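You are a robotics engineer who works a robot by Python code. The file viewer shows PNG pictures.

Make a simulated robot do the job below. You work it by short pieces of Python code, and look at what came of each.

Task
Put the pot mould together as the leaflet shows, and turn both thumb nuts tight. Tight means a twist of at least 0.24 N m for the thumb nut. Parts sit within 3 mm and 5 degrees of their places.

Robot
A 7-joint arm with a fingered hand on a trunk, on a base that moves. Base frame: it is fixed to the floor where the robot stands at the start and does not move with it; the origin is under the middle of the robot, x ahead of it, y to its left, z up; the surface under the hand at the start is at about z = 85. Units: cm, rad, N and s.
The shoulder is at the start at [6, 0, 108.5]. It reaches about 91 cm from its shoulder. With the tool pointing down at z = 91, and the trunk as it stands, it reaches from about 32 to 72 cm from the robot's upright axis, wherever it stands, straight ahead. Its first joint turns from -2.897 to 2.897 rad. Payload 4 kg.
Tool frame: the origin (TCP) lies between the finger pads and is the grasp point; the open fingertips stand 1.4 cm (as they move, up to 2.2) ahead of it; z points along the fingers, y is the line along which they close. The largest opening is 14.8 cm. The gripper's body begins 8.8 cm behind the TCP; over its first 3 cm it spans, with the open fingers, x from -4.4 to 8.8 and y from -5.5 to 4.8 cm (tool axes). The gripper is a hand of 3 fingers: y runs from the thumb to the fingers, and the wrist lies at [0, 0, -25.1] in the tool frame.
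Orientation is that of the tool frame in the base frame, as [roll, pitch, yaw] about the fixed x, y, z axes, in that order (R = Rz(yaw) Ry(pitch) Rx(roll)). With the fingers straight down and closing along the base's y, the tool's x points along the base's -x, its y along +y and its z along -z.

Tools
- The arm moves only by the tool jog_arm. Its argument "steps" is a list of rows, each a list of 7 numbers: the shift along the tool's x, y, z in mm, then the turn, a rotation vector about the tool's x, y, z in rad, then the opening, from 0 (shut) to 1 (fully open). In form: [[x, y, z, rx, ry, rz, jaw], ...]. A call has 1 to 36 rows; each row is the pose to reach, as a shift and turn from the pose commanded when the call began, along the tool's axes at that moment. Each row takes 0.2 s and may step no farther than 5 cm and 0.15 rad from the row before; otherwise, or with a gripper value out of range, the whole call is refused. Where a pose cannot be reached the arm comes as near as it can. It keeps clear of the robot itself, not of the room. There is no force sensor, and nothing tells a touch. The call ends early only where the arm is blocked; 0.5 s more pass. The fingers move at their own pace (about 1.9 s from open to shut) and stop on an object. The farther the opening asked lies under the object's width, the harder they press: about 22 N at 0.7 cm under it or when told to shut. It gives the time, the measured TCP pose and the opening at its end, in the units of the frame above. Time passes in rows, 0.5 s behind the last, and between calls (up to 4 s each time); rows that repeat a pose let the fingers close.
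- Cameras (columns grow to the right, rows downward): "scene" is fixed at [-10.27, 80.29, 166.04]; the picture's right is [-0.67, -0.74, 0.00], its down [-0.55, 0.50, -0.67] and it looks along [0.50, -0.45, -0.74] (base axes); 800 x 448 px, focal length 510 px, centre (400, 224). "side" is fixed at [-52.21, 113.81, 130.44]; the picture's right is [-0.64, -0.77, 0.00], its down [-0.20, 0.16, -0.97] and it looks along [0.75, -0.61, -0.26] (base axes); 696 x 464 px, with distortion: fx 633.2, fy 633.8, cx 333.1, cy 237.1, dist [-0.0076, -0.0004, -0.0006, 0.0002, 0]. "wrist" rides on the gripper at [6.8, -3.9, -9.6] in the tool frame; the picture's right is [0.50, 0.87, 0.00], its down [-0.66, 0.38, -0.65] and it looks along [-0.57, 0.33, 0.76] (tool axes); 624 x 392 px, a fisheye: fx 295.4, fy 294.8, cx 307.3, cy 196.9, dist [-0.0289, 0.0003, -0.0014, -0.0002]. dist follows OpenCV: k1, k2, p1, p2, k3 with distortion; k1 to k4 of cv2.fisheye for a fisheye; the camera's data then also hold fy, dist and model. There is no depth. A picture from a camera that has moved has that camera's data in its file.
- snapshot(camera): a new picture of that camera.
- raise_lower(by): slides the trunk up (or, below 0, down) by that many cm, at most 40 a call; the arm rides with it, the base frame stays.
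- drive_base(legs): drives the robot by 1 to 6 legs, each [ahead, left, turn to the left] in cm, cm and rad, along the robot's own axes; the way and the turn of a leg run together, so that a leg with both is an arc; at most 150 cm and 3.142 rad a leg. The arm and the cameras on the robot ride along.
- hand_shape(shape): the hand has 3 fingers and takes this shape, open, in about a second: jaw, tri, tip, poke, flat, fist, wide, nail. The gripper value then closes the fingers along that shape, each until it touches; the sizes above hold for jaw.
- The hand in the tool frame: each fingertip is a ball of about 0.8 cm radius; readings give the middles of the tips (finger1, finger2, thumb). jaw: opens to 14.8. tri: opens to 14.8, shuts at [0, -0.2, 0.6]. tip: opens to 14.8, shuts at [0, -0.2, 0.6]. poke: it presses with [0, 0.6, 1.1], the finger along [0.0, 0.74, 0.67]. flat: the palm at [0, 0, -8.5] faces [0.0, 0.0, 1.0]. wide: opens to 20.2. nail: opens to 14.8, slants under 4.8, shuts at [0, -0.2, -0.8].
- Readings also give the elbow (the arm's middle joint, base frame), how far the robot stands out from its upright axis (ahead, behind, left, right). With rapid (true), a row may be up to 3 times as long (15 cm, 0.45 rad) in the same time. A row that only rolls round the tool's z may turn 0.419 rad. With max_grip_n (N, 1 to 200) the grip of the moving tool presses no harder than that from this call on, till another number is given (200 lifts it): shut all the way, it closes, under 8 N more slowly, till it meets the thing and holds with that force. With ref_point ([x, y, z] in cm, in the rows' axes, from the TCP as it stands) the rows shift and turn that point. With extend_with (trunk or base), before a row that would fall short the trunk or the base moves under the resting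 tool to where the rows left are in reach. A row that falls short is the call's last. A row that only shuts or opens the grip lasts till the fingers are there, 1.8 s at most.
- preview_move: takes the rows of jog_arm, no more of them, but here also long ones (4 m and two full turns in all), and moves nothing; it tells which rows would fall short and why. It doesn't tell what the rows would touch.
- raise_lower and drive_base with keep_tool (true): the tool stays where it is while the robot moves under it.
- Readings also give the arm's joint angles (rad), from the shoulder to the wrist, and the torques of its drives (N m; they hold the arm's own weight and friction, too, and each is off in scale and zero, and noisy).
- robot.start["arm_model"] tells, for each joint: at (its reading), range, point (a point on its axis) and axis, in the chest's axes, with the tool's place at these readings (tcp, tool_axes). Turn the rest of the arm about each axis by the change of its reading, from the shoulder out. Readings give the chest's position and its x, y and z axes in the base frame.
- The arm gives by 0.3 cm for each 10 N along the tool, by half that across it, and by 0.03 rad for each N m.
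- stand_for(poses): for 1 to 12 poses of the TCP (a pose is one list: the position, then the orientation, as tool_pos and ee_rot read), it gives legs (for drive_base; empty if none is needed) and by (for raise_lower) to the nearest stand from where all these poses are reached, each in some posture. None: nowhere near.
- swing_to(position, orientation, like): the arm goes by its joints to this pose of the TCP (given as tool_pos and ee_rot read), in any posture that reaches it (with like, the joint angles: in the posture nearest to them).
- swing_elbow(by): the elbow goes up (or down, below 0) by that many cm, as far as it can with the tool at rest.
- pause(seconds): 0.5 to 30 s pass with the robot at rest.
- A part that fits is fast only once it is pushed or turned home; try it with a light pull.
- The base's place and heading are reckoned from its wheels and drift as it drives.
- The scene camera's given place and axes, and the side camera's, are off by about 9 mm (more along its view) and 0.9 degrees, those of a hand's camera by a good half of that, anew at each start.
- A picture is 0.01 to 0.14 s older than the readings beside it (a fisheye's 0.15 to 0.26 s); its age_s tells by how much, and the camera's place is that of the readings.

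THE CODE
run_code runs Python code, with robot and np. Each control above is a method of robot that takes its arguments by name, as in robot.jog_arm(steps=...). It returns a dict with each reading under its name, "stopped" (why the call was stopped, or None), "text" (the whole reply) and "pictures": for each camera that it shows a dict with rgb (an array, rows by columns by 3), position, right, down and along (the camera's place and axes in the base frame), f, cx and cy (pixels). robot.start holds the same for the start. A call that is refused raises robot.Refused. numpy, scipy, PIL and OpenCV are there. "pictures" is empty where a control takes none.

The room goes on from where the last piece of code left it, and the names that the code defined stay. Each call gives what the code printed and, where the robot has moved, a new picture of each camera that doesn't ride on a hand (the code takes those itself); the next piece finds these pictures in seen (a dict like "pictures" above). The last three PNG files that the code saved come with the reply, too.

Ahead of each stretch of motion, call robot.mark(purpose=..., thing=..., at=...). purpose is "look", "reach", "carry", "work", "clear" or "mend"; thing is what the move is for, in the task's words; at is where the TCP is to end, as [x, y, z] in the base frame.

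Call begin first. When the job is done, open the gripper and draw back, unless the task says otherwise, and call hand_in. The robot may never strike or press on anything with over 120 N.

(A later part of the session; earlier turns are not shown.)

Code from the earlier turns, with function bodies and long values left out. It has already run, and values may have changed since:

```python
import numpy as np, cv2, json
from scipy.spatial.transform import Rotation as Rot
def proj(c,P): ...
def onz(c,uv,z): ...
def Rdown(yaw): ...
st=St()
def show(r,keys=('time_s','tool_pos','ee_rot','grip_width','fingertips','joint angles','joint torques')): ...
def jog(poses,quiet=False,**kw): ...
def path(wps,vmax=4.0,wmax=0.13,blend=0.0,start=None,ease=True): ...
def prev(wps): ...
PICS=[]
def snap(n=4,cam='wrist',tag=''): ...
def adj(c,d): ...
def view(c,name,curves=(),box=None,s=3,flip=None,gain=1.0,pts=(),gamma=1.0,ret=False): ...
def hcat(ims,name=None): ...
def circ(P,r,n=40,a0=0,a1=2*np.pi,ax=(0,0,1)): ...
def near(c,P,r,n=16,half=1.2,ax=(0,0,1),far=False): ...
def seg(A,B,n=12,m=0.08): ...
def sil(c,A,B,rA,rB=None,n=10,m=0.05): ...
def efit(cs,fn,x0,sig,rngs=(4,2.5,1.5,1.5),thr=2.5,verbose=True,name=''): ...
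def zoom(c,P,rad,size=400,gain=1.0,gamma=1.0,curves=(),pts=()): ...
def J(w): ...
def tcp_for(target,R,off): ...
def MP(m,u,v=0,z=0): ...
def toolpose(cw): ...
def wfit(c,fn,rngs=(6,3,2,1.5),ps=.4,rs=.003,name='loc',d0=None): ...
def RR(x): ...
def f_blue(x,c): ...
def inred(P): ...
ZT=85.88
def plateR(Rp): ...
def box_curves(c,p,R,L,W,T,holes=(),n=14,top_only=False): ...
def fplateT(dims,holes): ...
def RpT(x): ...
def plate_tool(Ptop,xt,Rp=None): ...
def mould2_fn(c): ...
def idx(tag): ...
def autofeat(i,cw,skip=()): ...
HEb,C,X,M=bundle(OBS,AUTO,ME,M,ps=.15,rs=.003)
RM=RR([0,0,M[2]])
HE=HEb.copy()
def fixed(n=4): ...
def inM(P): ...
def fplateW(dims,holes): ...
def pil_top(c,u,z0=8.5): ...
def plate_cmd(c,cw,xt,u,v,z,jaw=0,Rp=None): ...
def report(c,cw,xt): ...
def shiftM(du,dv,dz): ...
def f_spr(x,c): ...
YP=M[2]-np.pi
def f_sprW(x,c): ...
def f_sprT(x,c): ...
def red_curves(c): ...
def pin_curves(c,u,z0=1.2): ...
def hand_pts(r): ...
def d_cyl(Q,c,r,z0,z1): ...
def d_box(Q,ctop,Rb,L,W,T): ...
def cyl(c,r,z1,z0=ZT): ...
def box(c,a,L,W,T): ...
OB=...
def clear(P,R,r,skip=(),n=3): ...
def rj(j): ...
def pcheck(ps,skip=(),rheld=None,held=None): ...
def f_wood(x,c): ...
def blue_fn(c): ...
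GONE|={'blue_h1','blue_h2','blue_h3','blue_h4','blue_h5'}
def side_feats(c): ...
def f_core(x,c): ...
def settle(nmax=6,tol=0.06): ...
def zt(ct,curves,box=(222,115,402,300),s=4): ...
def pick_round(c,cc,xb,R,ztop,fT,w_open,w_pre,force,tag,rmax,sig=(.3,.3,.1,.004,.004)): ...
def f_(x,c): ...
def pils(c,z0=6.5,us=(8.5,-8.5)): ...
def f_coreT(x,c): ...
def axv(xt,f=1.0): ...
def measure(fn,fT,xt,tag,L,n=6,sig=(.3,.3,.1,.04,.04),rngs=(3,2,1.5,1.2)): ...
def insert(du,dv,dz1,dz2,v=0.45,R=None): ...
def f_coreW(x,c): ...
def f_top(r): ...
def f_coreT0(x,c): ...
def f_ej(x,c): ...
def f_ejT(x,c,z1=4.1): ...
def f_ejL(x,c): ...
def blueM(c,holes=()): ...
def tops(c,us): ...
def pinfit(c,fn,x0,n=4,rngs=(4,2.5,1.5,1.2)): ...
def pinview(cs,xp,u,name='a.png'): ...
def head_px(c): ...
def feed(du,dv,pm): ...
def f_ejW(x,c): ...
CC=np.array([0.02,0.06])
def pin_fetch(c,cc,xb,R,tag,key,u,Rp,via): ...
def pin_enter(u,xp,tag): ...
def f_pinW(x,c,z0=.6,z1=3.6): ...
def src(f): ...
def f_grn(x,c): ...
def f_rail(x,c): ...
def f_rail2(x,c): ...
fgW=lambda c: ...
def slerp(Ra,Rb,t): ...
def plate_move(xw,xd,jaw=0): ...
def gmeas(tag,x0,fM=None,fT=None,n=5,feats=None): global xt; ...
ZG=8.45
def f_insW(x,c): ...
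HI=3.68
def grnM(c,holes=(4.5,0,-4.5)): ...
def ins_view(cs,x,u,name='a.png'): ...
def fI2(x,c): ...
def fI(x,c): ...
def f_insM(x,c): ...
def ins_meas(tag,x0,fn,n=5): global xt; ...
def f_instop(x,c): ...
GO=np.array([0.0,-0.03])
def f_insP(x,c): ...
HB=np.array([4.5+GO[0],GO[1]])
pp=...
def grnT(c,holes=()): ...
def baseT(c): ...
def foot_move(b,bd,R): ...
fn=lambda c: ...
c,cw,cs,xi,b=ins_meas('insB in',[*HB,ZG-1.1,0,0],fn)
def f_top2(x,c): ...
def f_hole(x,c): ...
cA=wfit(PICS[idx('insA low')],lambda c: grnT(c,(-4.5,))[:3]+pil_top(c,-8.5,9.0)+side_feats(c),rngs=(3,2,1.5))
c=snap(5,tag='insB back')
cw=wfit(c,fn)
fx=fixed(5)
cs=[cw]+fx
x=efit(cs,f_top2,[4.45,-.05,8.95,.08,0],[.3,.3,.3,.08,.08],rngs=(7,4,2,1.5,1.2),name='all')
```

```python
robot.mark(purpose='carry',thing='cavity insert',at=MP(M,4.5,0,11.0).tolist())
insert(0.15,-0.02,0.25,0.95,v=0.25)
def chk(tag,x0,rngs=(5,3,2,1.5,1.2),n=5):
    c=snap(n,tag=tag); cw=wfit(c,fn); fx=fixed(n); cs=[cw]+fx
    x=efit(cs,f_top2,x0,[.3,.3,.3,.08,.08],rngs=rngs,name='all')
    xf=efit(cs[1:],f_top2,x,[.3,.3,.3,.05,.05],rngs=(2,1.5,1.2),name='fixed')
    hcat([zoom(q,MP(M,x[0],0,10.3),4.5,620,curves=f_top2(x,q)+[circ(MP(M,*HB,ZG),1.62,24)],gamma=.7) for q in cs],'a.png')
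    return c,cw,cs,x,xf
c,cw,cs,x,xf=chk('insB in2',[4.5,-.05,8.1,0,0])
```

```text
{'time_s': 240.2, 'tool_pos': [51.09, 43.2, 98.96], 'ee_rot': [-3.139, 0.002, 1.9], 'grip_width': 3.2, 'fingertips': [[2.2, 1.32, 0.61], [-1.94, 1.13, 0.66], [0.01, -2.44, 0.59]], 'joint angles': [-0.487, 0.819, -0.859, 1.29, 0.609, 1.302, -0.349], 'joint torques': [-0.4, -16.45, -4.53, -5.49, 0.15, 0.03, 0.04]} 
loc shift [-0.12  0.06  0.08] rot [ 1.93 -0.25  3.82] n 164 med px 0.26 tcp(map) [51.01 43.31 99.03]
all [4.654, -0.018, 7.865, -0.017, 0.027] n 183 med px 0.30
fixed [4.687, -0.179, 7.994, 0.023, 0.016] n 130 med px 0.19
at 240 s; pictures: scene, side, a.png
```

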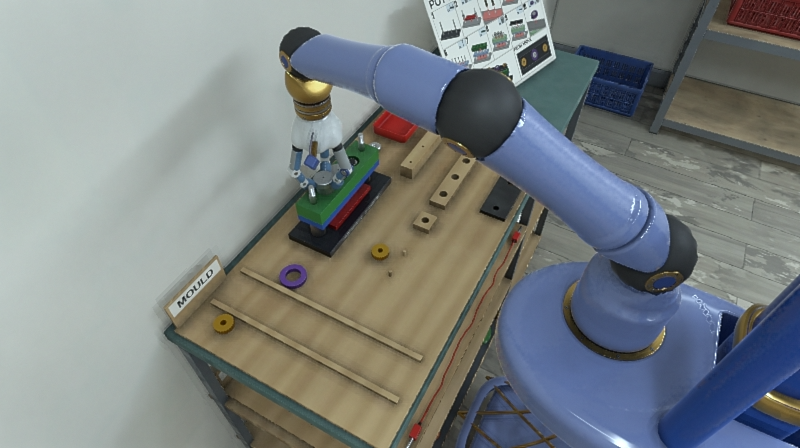

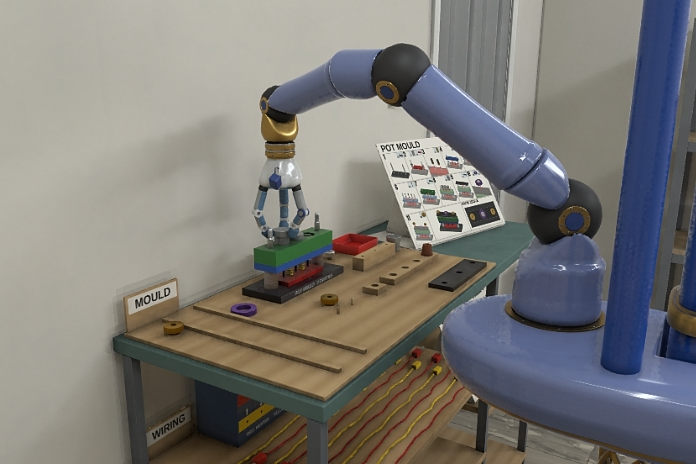

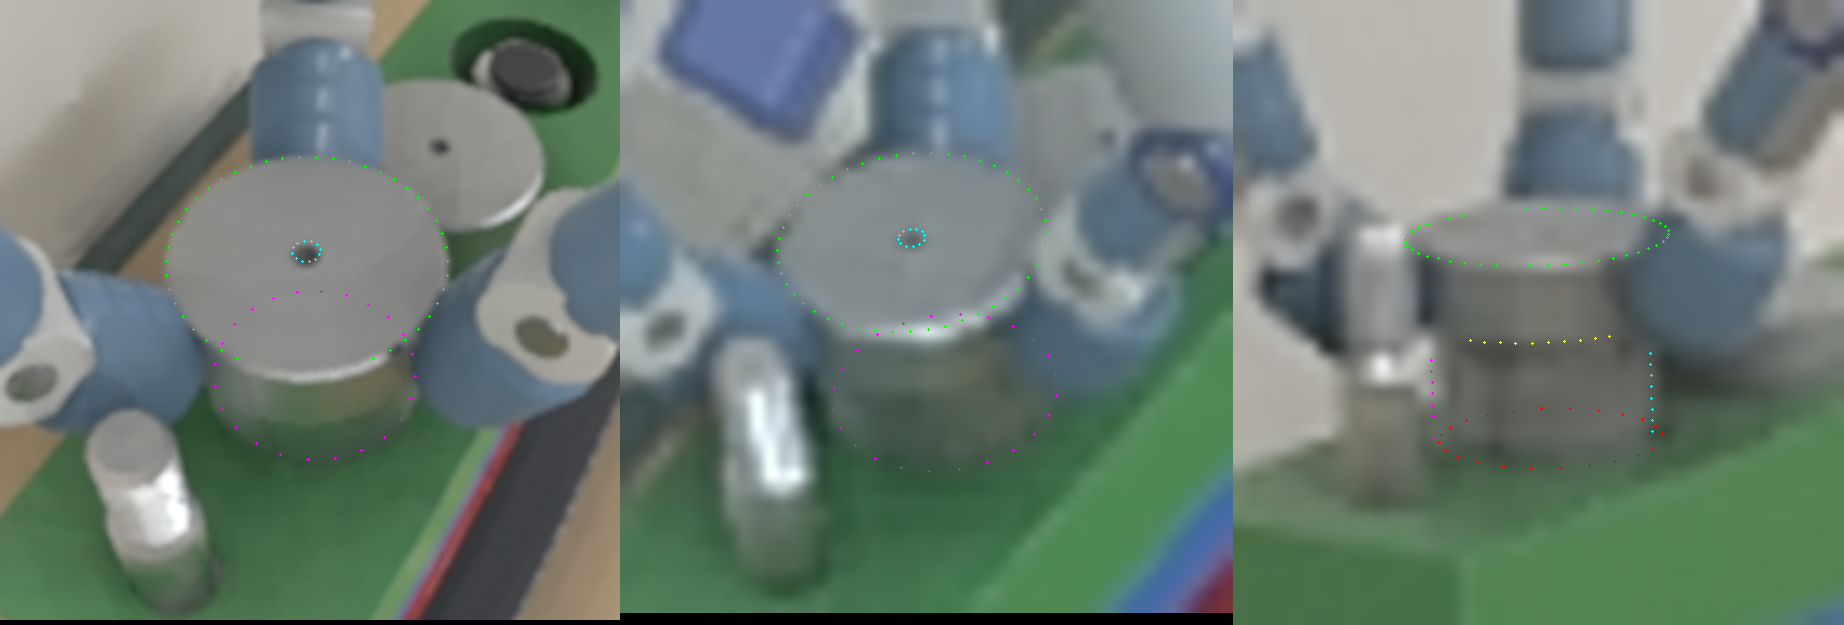

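```python
pm,Rm=toolpose(cw)
for dz in(.5,.6,.7): print(dz,clear(pm+shiftM(-.06,0,-dz),Rm,2.35,skip=('cL',),n=2),clear(pm+shiftM(-.06,0,-dz),Rm,rj(J(4.6)),skip=('cL',),n=2))
insert(-0.06,0,0.3,0.62,v=0.35)
robot.mark(purpose='clear',thing='cavity insert',at=(st.p+[0,0,3]).tolist())
jog([(st.p,st.R,J(4.6)),(st.p,st.R,J(4.6))])
c=snap(4,tag='insB rel'); cw=wfit(c,fn); fx=fixed(4); cs=[cw]+fx
x=efit(cs,f_instop,[*HB,9.65,0,0],[.2,.2,.3,.03,.03],rngs=(4,2.5,1.5,1.2),name='insert top')
hcat([zoom(q,MP(M,4.5,0,9.6),5,620,curves=f_instop(x,q)) for q in cs],'a.png')
```

```text
0.5 [(0.41, 'pilL'), (0.43, 'iM')] [(0.25, 'iM'), (0.47, 'pilL')]
0.6 [(0.36, 'iM'), (0.41, 'pilL')] [(0.16, 'iM'), (0.47, 'pilL')]
0.7 [(0.29, 'iM'), (0.41, 'pilL')] [(0.07, 'iM'), (0.47, 'pilL')]
{'time_s': 241.0, 'tool_pos': [51.12, 43.05, 98.37], 'ee_rot': [-3.139, 0.002, 1.9], 'grip_width': 3.2, 'fingertips': [[2.2, 1.32, 0.61], [-1.86, 1.1, 0.57], [0.01, -2.44, 0.59]], 'joint angles': [-0.483, 0.824, -0.853, 1.3, 0.613, 1.286, -0.356], 'joint torques': [0.07, -16.52, -4.81, -5.45, 0.06, 0.07, 0.04]} 
{'time_s': 242.4, 'tool_pos': [50.98, 43.13, 98.21], 'ee_rot': [-3.139, 0.002, 1.9], 'grip_width': 4.51, 'fingertips': [[2.76, 1.56, 0.62], [-2.58, 1.5, 0.56], [0.09, -3.12, 0.68]], 'joint angles': [-0.485, 0.824, -0.853, 1.304, 0.613, 1.285, -0.356], 'joint torques': [0.39, -15.43, -4.67, -4.79, -0.16, 0.08, 0.06]} 
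loc shift [-0.04  0.01  0.01] rot [ 0.59 -1.2   3.47] n 164 med px 0.26 tcp(map) [51.   43.21 98.26]
insert top [4.602, -0.073, 9.649, -0.007, -0.011] n 161 med px 0.22
at 242 s; pictures: scene, side, a.png
```

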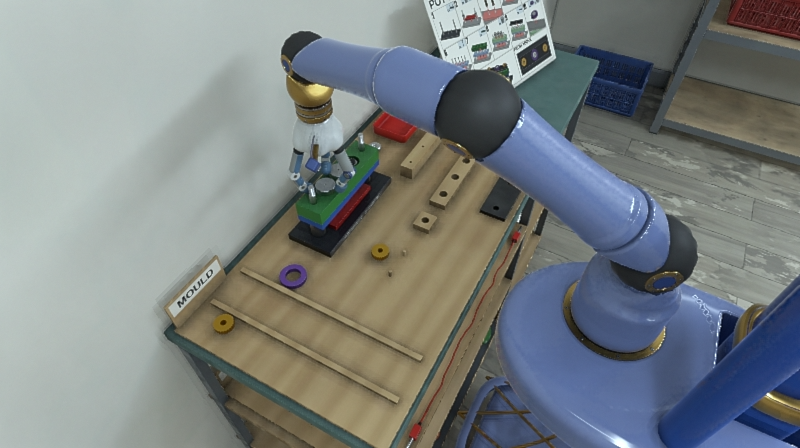

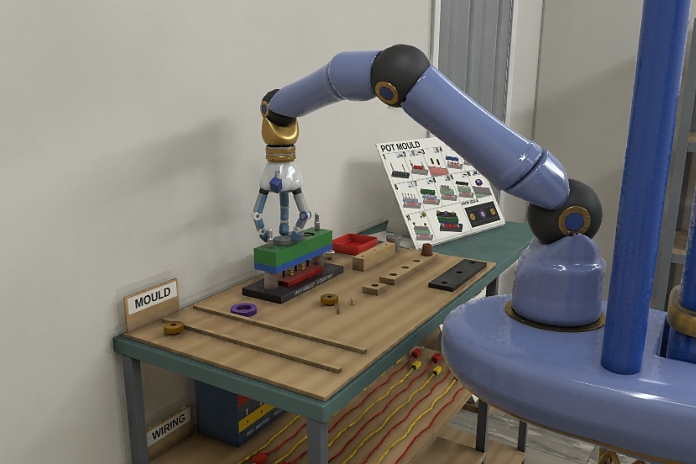

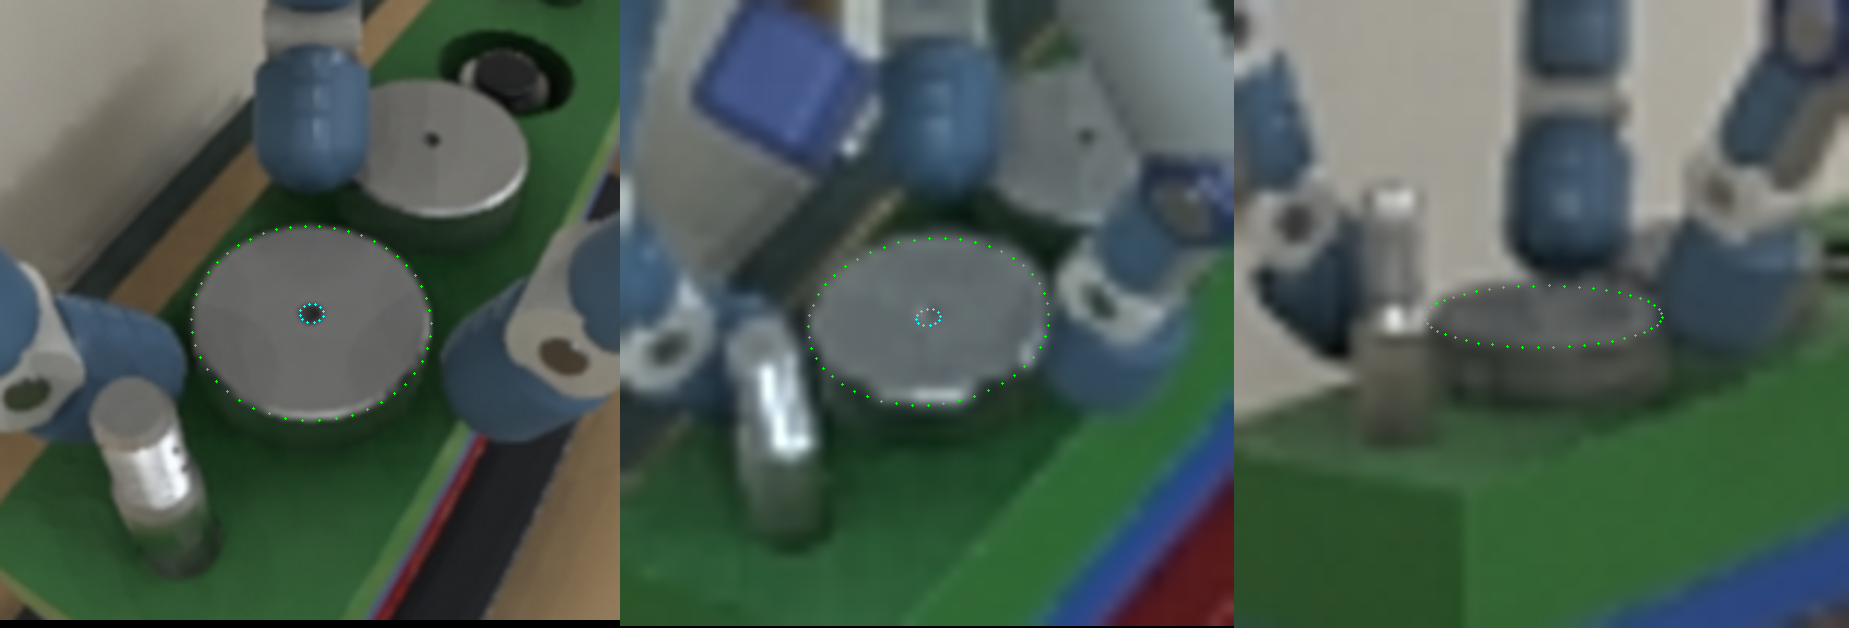

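```python
OB['iL']=cyl(MP(M,4.58,-.06,0)[:2],1.925,M[3]+9.65)
fx=fixed(5)
hcat([zoom(q,X['insC']+[0,0,2],16,800) for q in fx],'a.png')
hcat([zoom(adj(PICS[i],HE),X['insC']+[0,0,1],12,640) for i in (78,57,idx('insA pre'))],'b.png')
import dis
print(OB['leaflet'].__closure__ and [x.cell_contents for x in OB['leaflet'].__closure__])
for y in np.arange(-1.2,2.2,.3):
    R=Rdown(YP+y); P=tcp_for(X['insC'],R,[*CC,.2]); print(round(y,2),clear(P,R,rj(J(5.2)),skip=('insC',),n=3),clear(P+[0,0,5],R,rj(J(5.2)),skip=('insC',),n=1))
```

```text
[np.float64(41.83008035925173), 1.0, np.float64(29.90378390642909), array([[ 0.06,  0.48, -0.87],
       [-1.  ,  0.04, -0.04],
       [ 0.01,  0.88,  0.48]]), array([ 64.2 , -22.35,  98.31])]
-1.2 [(-0.21, 'erack'), (2.18, 'leaflet'), (2.45, 'board')] [(4.01, 'leaflet')]
-0.9 [(0.13, 'erack'), (0.98, 'leaflet'), (2.45, 'board')] [(3.01, 'leaflet')]
-0.6 [(0.27, 'leaflet'), (0.92, 'erack'), (2.45, 'board')] [(1.89, 'leaflet')]
-0.3 [(-0.03, 'leaflet'), (1.19, 'erack'), (2.45, 'board')] [(1.26, 'leaflet')]
0.0 [(0.27, 'erack'), (1.0, 'leaflet'), (2.45, 'board')] [(1.29, 'leaflet')]
0.3 [(-0.23, 'erack'), (2.45, 'board'), (2.55, 'leaflet')] [(2.34, 'leaflet')]
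0.6 [(-0.25, 'erack'), (2.45, 'board'), (3.29, 'leaflet')] [(3.96, 'leaflet')]
0.9 [(-0.15, 'erack'), (2.35, 'leaflet'), (2.45, 'board')] [(3.89, 'leaflet')]
1.2 [(0.22, 'erack'), (1.42, 'leaflet'), (2.45, 'board')] [(3.07, 'leaflet')]
1.5 [(0.35, 'leaflet'), (0.98, 'erack'), (2.45, 'board')] [(2.36, 'leaflet')]
1.8 [(-0.16, 'leaflet'), (1.28, 'erack'), (2.45, 'board')] [(1.42, 'leaflet')]
2.1 [(0.34, 'erack'), (0.96, 'leaflet'), (2.45, 'board')] [(1.15, 'leaflet')]
at 242 s; pictures: a.png, b.png
```

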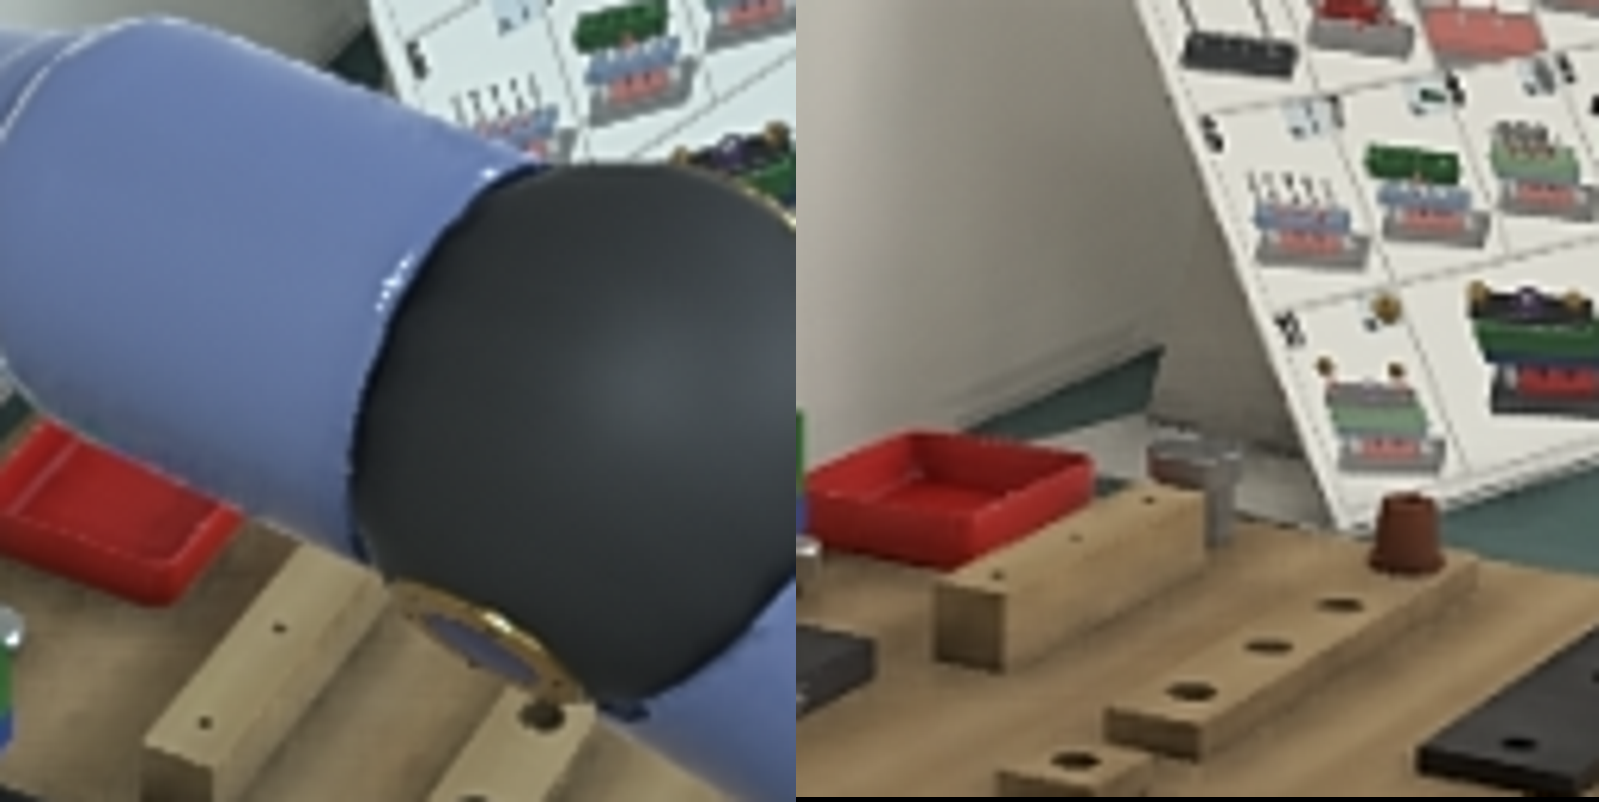

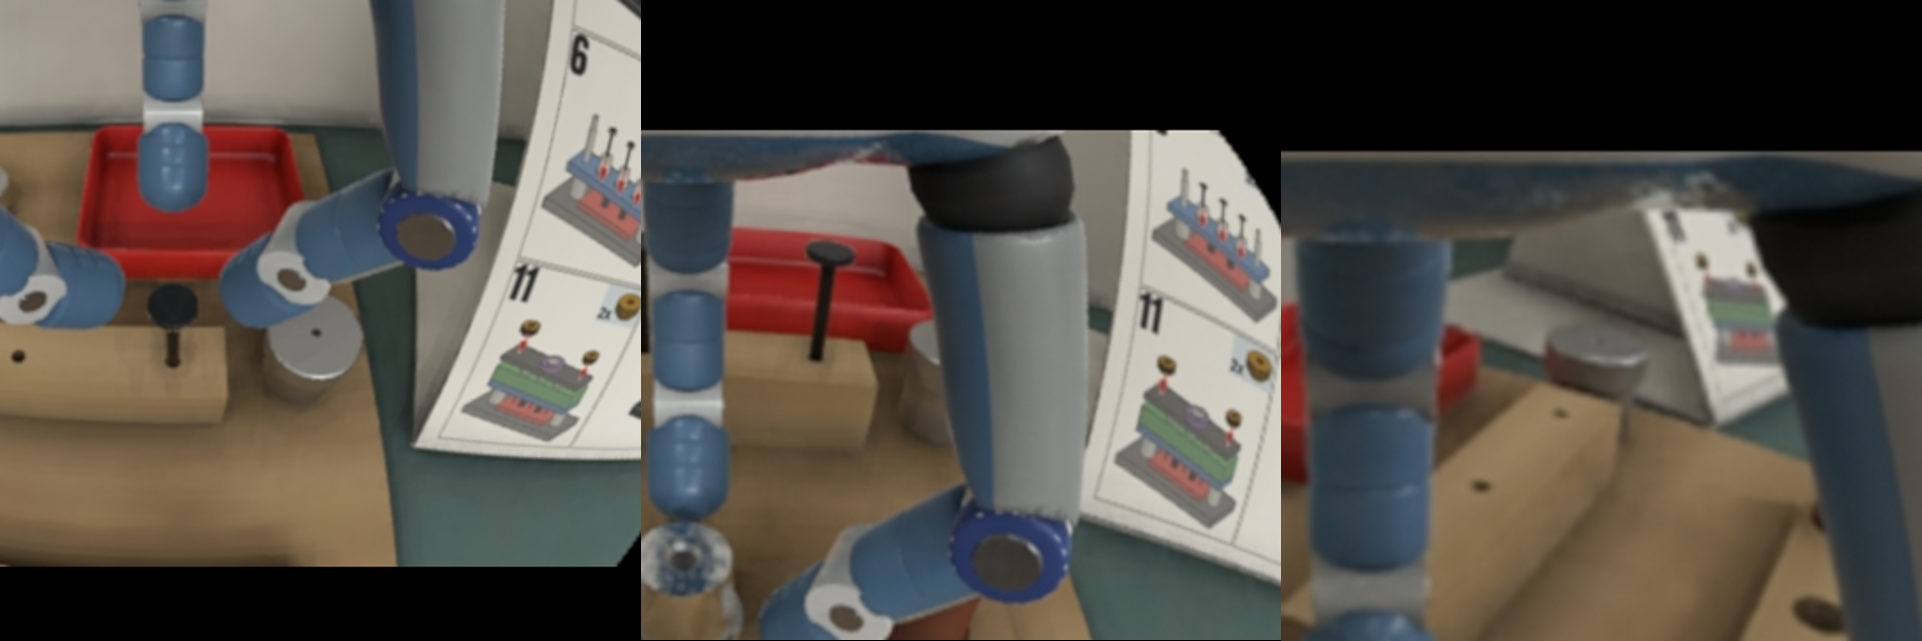

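```python
print([x.cell_contents for x in OB['erack'].__closure__])
c78=adj(PICS[78],HE); c57=adj(PICS[57],HE); cA=adj(PICS[idx('insA pre')],HE); cO=adj(PICS[idx('insA over')],HE)
Dd=fx[1]; S0=C['S']
def f_tray(x,c): return box_curves(c,MP(M,x[0],x[1],x[2]),RM@Rot.from_rotvec([0,0,x[5]]).as_matrix(),x[3],x[4],2.5,n=16,top_only=True)
for px in[(373,126),(396,103),(425,110),(404,136)]: print(inM(onz(S0,px,ZT+2.5)))
xtr=efit([S0,Dd,cO,c78],f_tray,[-29.5,3.3,1.0,10,10,0],[1,1,.5,1,1,.05],rngs=(4,3,2,1.5),name='tray')
cl=[x.cell_contents for x in OB['erack'].__closure__]
def er(c): 
    d=dict(zip(OB['erack'].__code__.co_freevars,cl)); a=d['a']; return box_curves(c,np.array(d['c']),RR([0,0,a]) if np.isscalar(a) else a,d['L'],d['W'],d['T'],n=24)
ledge=seg([55.8,-2.1,84.9],[70.1,-0.8,111.1],40,0)
hcat([zoom(q,X['insC']+[0,0,1],12,640,curves=f_tray(xtr,q)+er(q)+[ledge,circ(X['insC'],1.9,16)]) for q in (c78,cO,S0)],'b.png')
```

```text
[16, 2.7, 3.1, np.float64(1.8982267715637793), [np.float64(53.310328699234866), np.float64(14.999178283290853), 88.6]]
[-24.5    7.07   1.02]
[-35.23   6.73   1.02]
[-36.12  -0.93   1.02]
[-24.75  -1.18   1.02]
tray [-29.787, 3.449, 1.057, 10.285, 9.622, -0.018] n 170 med px 0.47
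at 242 s; pictures: b.png
```

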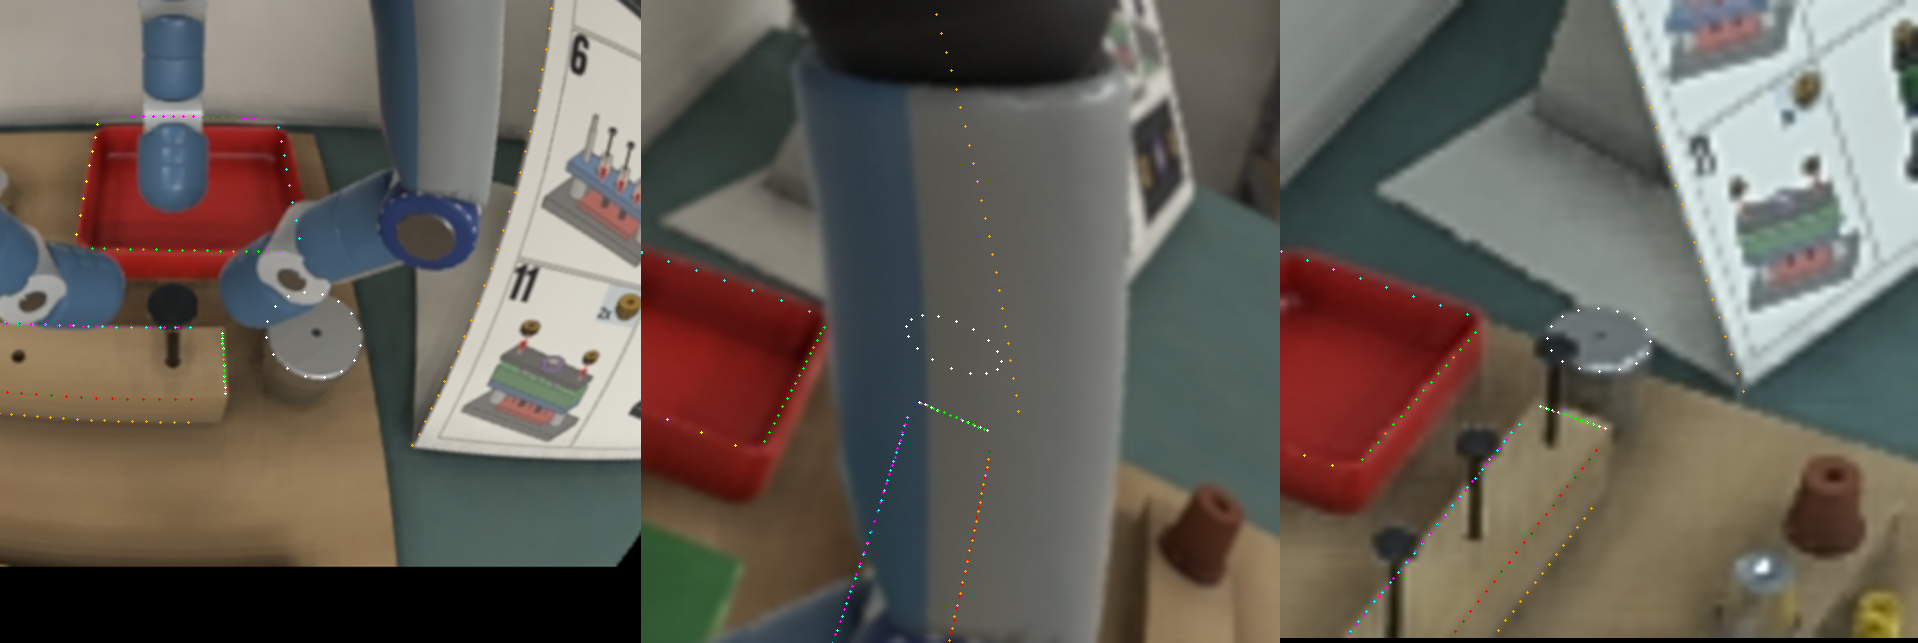

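```python
OB['tray']=box(MP(M,-29.8,3.3,1.1),RM,10.6,9.6,2.6)
for y in list(np.arange(-.2,.06,.05))+list(np.arange(1.2,1.46,.05)):
    R=Rdown(YP+y); P=tcp_for(X['insC'],R,[*CC,.22]); print(round(y,2),clear(P,R,rj(J(5.0)),skip=('insC',),n=3),clear(P+[0,0,2.5],R,rj(J(5.0)),skip=('insC',),n=1),clear(P+[0,0,5],R,rj(J(5.0)),skip=('insC',),n=1))
```

```text
-0.2 [(0.31, 'leaflet'), (0.88, 'erack'), (1.73, 'tray')] [(0.53, 'leaflet')] [(1.33, 'leaflet')]
-0.15 [(0.47, 'leaflet'), (0.73, 'erack'), (1.86, 'tray')] [(0.57, 'leaflet')] [(1.31, 'leaflet')]
-0.1 [(0.58, 'erack'), (0.65, 'leaflet'), (1.99, 'tray')] [(0.67, 'leaflet')] [(1.27, 'leaflet')]
-0.05 [(0.43, 'erack'), (0.84, 'leaflet'), (2.13, 'tray')] [(0.82, 'leaflet')] [(1.28, 'leaflet')]
-0.0 [(0.29, 'erack'), (1.04, 'leaflet'), (2.28, 'tray')] [(1.0, 'leaflet')] [(1.34, 'leaflet')]
0.05 [(0.16, 'erack'), (1.26, 'leaflet'), (2.43, 'tray')] [(1.21, 'leaflet')] [(1.43, 'leaflet')]
1.2 [(0.29, 'erack'), (0.74, 'tray'), (1.46, 'leaflet')] [(2.29, 'leaflet')] [(3.14, 'leaflet')]
1.25 [(0.38, 'erack'), (0.76, 'tray'), (1.28, 'leaflet')] [(2.16, 'leaflet')] [(3.02, 'leaflet')]
1.3 [(0.49, 'erack'), (0.78, 'tray'), (1.1, 'leaflet')] [(2.02, 'leaflet')] [(2.9, 'leaflet')]
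1.35 [(0.6, 'erack'), (0.82, 'tray'), (0.92, 'leaflet')] [(1.88, 'leaflet')] [(2.78, 'leaflet')]
1.4 [(0.73, 'erack'), (0.75, 'leaflet'), (0.85, 'tray')] [(1.74, 'leaflet')] [(2.66, 'leaflet')]
1.45 [(0.56, 'leaflet'), (0.87, 'erack'), (0.9, 'tray')] [(1.58, 'leaflet')] [(2.54, 'leaflet')]
at 242 s; pictures: none, as the robot has not moved
```

```python
Rc=Rdown(YP+1.33); ZI=0.2; wo=5.0
Pc=tcp_for(X['insC'],Rc,[*CC,ZI])
w=[(st.p+[0,0,3.6],st.R,J(4.6)),(MP(M,1,-5,15.5),Rdown(YP+.1),J(wo)),(Pc+shiftM(5,-1,10),Rdown(YP+1.25),J(wo)),(Pc+[0,0,7],Rc,J(wo)),(Pc+[0,0,3.6],Rc,J(wo))]
ps=path(w); pcheck(ps[0:]); print(len(ps)); r=prev(w+[(Pc,Rc,J(wo))])
assert 'every row is in reach' in r['text']
robot.mark(purpose='reach',thing='cavity insert',at=Pc.tolist())
jog(ps)
c=snap(5,tag='insC pre'); c0=adj(c,HE)
xb=efit([c0],f_insP,X['insC'],[.5,.5,.1],rngs=(8,4,2,1.5),name='insert (reading frame)')
hcat([view(c0,None,[proj(c0,q) for q in f_insP(xb,c0)+er(c0)+[ledge]+f_tray(xtr,c0)],(0,0,624,392),2.4,ret=True)],'a.png')
```

```text
clearance [(0.6, 'pilL'), (0.62, 'iM'), (0.89, 'iL'), (1.77, 'grnM'), (1.99, 'pilR')]
15
every row is in reach
fingertips at the last pose, as now bent (base frame): [[54.8, 5.5, 89.2], [60.0, 6.1, 89.1], [57.8, 1.1, 89.2]]
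{'time_s': 245.9, 'tool_pos': [57.57, 4.2, 93.32], 'ee_rot': [3.141, -0.002, -3.052], 'grip_width': 4.84, 'fingertips': [[2.94, 1.55, 0.63], [-2.81, 1.61, 0.56], [0.05, -3.35, 0.54]], 'joint angles': [0.438, 1.016, -0.574, 0.932, 0.497, 1.311, -2.215], 'joint torques': [-0.5, -19.24, -3.23, -5.55, 0.01, -0.04, 0.08]} 
insert (reading frame) [57.674, 4.445, 89.479] n 58 med px 0.21
at 246 s; pictures: scene, side, a.png
```

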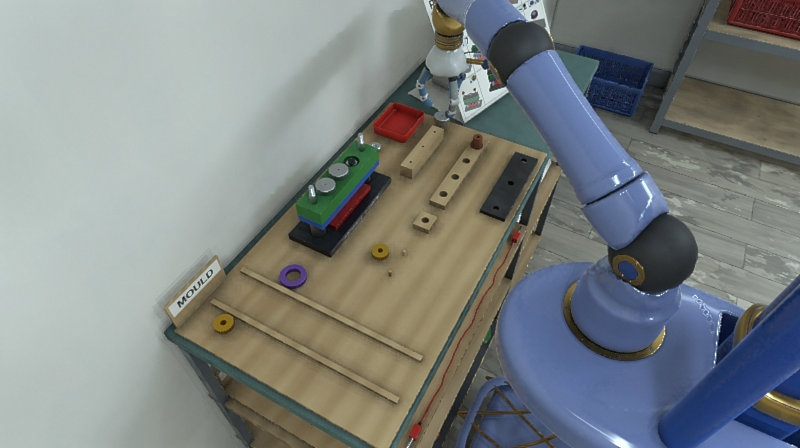

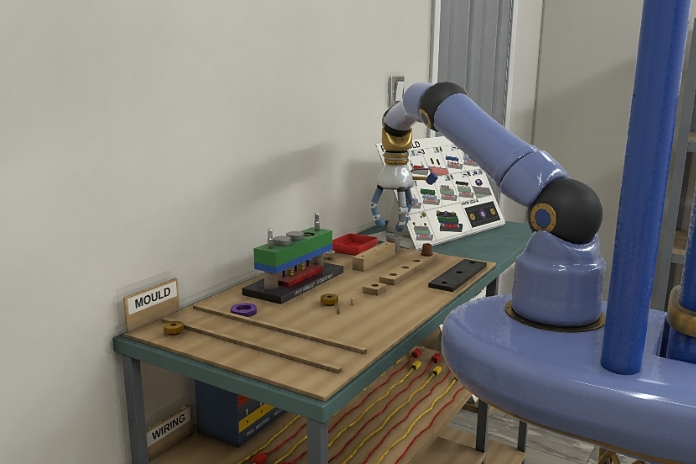

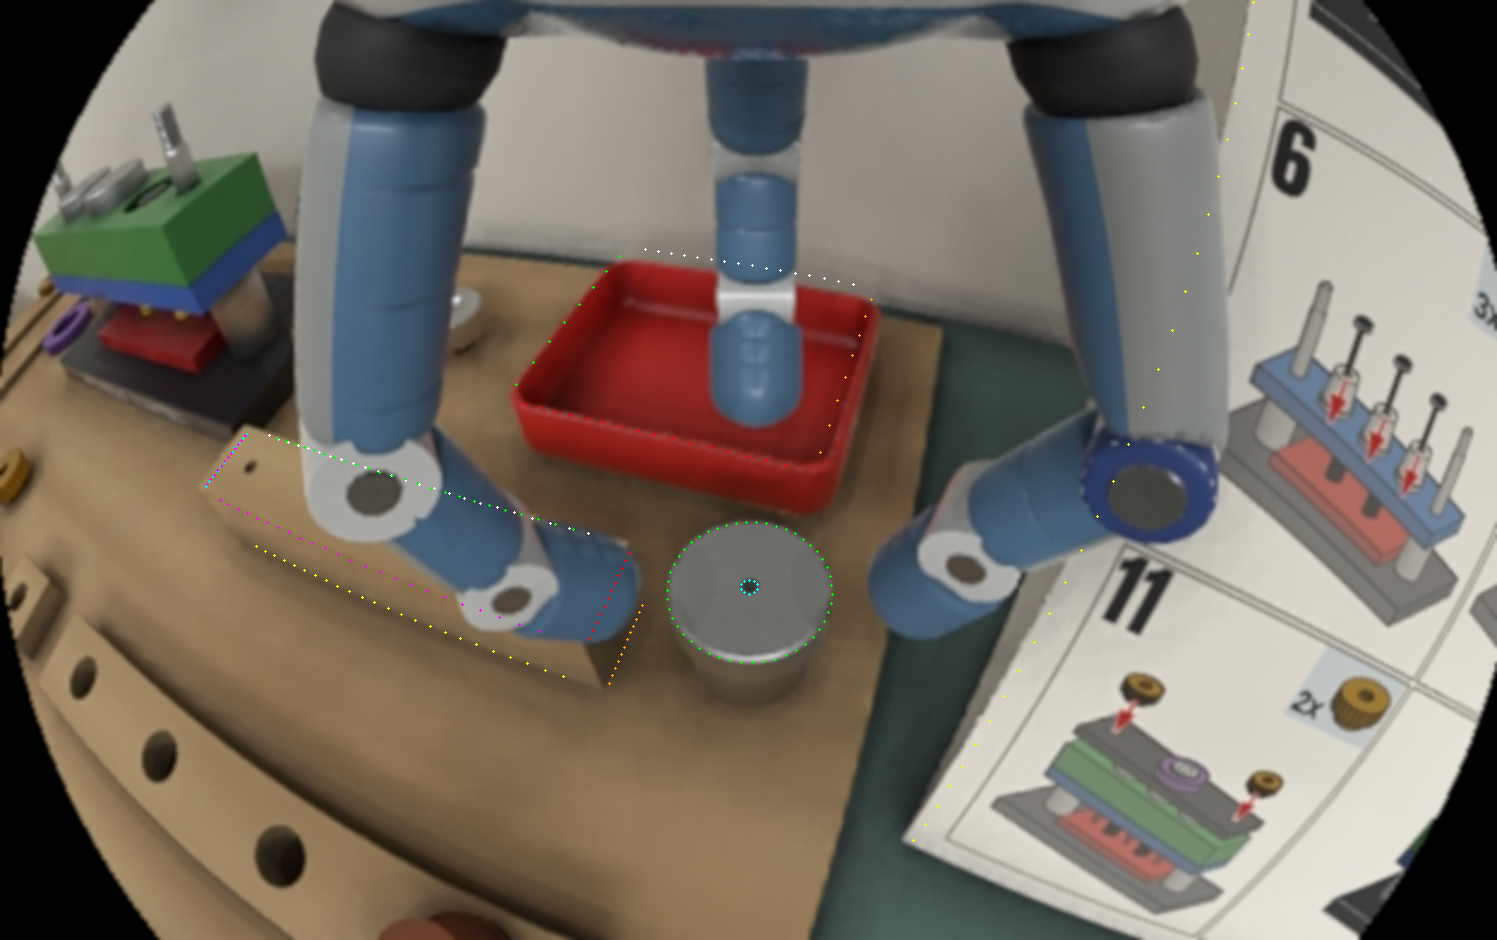

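```python
xb=efit([c0],f_insP,X['insC']+[0,0,.03],[.5,.5,.01],rngs=(4,2,1.5),name='insert (reading frame)')
xt,ims=pick_round(c,c0,xb,Rc,0.25,fI,wo,4.4,14,'insC',2.75,sig=(.3,.3,.02,.004,.004))
hcat(ims,'a.png'); show(st.last)
def tipc(r):
    t=np.array(r['fingertips'])[:,:2]; A=2*(t[1:]-t[0]); b=(t[1:]**2).sum(1)-(t[0]**2).sum(); o=np.linalg.solve(A,b); return o,np.linalg.norm(t[0]-o)
print(tipc(st.last))
```

```text
insert (reading frame) [57.642, 4.415, 89.556] n 58 med px 0.20
in tool [-0.067, 0.095, 0.267, 0.0, -0.001] n 72 med px 0.20
{'time_s': 248.7, 'tool_pos': [57.76, 4.12, 89.75], 'ee_rot': [3.141, 0.0, -3.054], 'grip_width': 3.8, 'fingertips': [[2.12, 1.21, 0.48], [-2.02, 1.19, 0.44], [-0.07, -2.54, 0.56]], 'joint angles': [0.436, 1.054, -0.552, 0.969, 0.503, 1.234, -2.22], 'joint torques': [0.02, -19.49, -3.38, -5.9, 0.0, -0.02, 0.02]} 
in tool [-0.11, 0.019, 0.366, -0.02, 0.019] n 66 med px 0.18
{'time_s': 248.7, 'tool_pos': [57.76, 4.12, 89.75], 'ee_rot': [3.141, 0.0, -3.054], 'grip_width': 3.8, 'fingertips': [[2.12, 1.21, 0.48], [-2.02, 1.19, 0.44], [-0.07, -2.54, 0.56]], 'joint angles': [0.436, 1.054, -0.552, 0.969, 0.503, 1.234, -2.22], 'joint torques': [0.02, -19.49, -3.38, -5.9, 0.0, -0.02, 0.02]} 
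(array([ 0.06, -0.1 ]), np.float64(2.443998853064416))
at 249 s; pictures: scene, side, a.png
```

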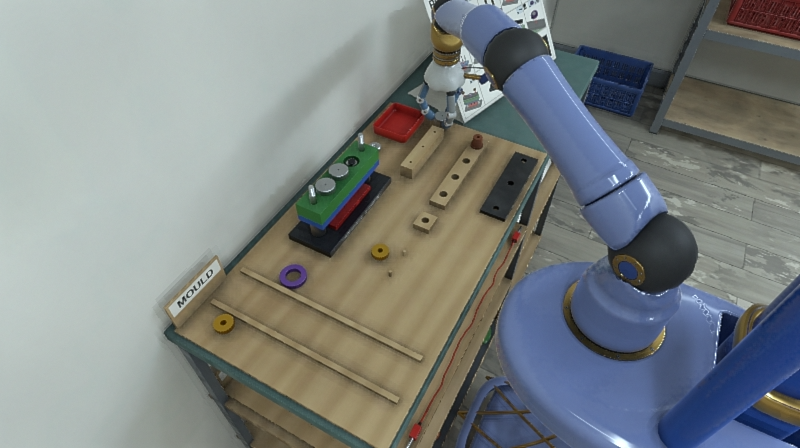

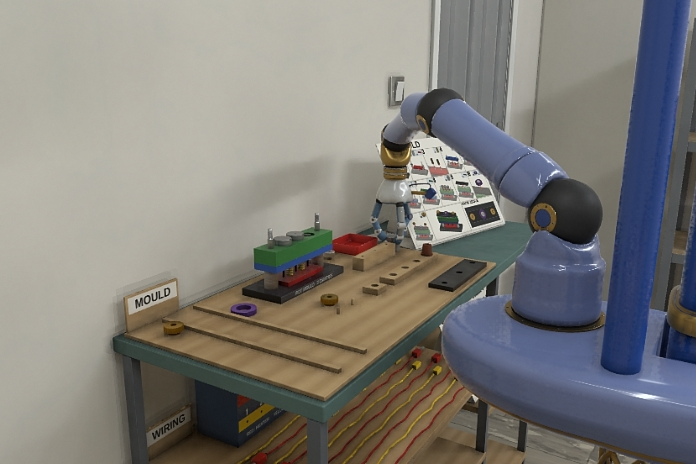

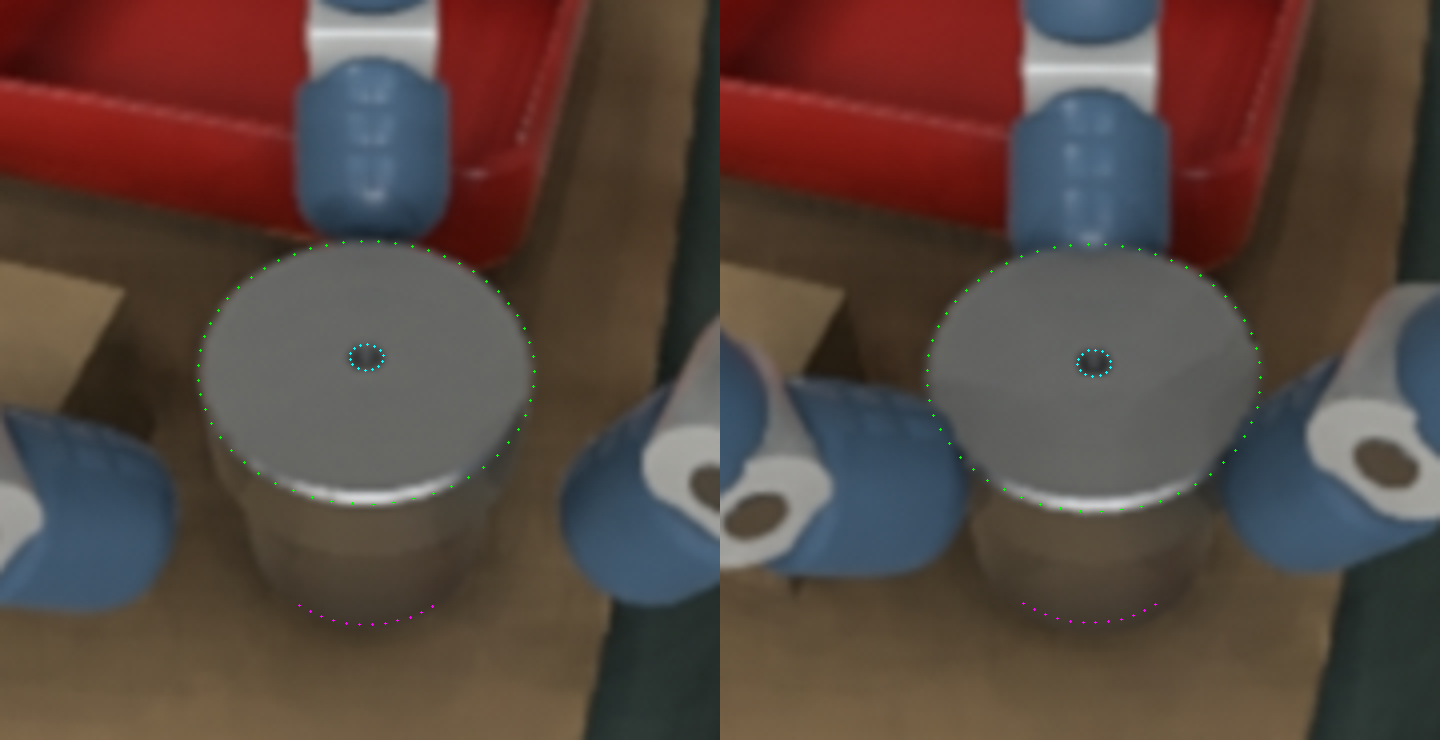

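```python
OB.pop('insC',None); GONE.add('insC')
xt=np.array([0.06,-0.08,0.15,0,0]); HB=np.array([-4.5+GO[0],GO[1]])
Rr=Rdown(YP+np.pi/3)
Pov=tcp_for(MP(M,*HB,ZG+0.75),Rr,xt[:3]+[0,0,HI])+shiftM(0,0.1,0)
w=[(st.p+[0,0,4.2],Rc,0),(MP(M,-26,-6,11),Rdown(YP+1.25),0),(Pov+shiftM(-5,-6.5,2.2),Rr,0),(Pov+shiftM(0,-2.0,2.0),Rr,0),(Pov+[0,0,1.2],Rr,0),(Pov,Rr,0)]
ps=path([w[0]],vmax=1.4)[:-0 or None]; ps=ps+path(w[1:],vmax=3.0,start=w[0])
print(len(ps),pcheck(ps,rheld=2.4,held=(pp,0),skip=('board',)))
robot.mark(purpose='carry',thing='cavity insert',at=MP(M,-4.5,0,11.0).tolist())
jog(ps)
fn=lambda c: [q for i,q in enumerate(grnM(c,())) if i in(0,4,5,2)]+pil_top(c,-8.5,9.0)+pil_top(c,8.5,9.0)+[circ(MP(M,-.01,.04,9.65),.19,10),circ(MP(M,4.58,-.07,9.65),.19,10)]+side_feats(c)
c,cw,cs,xi,b=ins_meas('insC over',[*HB,ZG+.75,0,0],fn)
xf=efit(cs[1:],f_insM,xi,[.4,.4,.4,.02,.02],rngs=(2,1.5,1.2),name='fixed only')
ins_view(cs,xi,-4.5)
hcat([view(cw,None,[proj(cw,q) for q in fn(cw)],(0,0,624,392),2.4,ret=True)],'b.png')
```

```text
clearance [(0.37, 'grnM'), (0.66, 'pilR'), (0.77, 'cR'), (0.87, 'iM'), (1.03, 'erack')]
19 0.37
{'time_s': 253.0, 'tool_pos': [54.05, 34.76, 100.3], 'ee_rot': [-3.138, -0.004, 2.947], 'grip_width': 3.79, 'fingertips': [[2.08, 1.12, 0.57], [-1.95, 1.21, 0.37], [-0.07, -2.54, 0.56]], 'joint angles': [-0.213, 0.759, -0.663, 1.229, 0.452, 1.304, -1.457], 'joint torques': [-0.59, -16.97, -3.8, -6.23, -0.06, 0.04, 0.01]} 
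loc shift [-0.03  0.07  0.  ] rot [-2.17 -0.38 -0.63] n 101 med px 0.44 tcp(map) [ 54.    34.84 100.38]
insert bottom u,v,z,lean [-4.506, -0.061, 9.22, 0.006, 0.015] n 168 med px 0.32
in tool [0.024, -0.089, 0.161, 0.008, 0.002] n 73 med px 0.23
wrist only [-4.47 -0.01  9.18]
fixed only [-4.661, 0.001, 9.135, -0.001, 0.003] n 101 med px 0.25
at 253 s; pictures: scene, side, a.png, b.png
```

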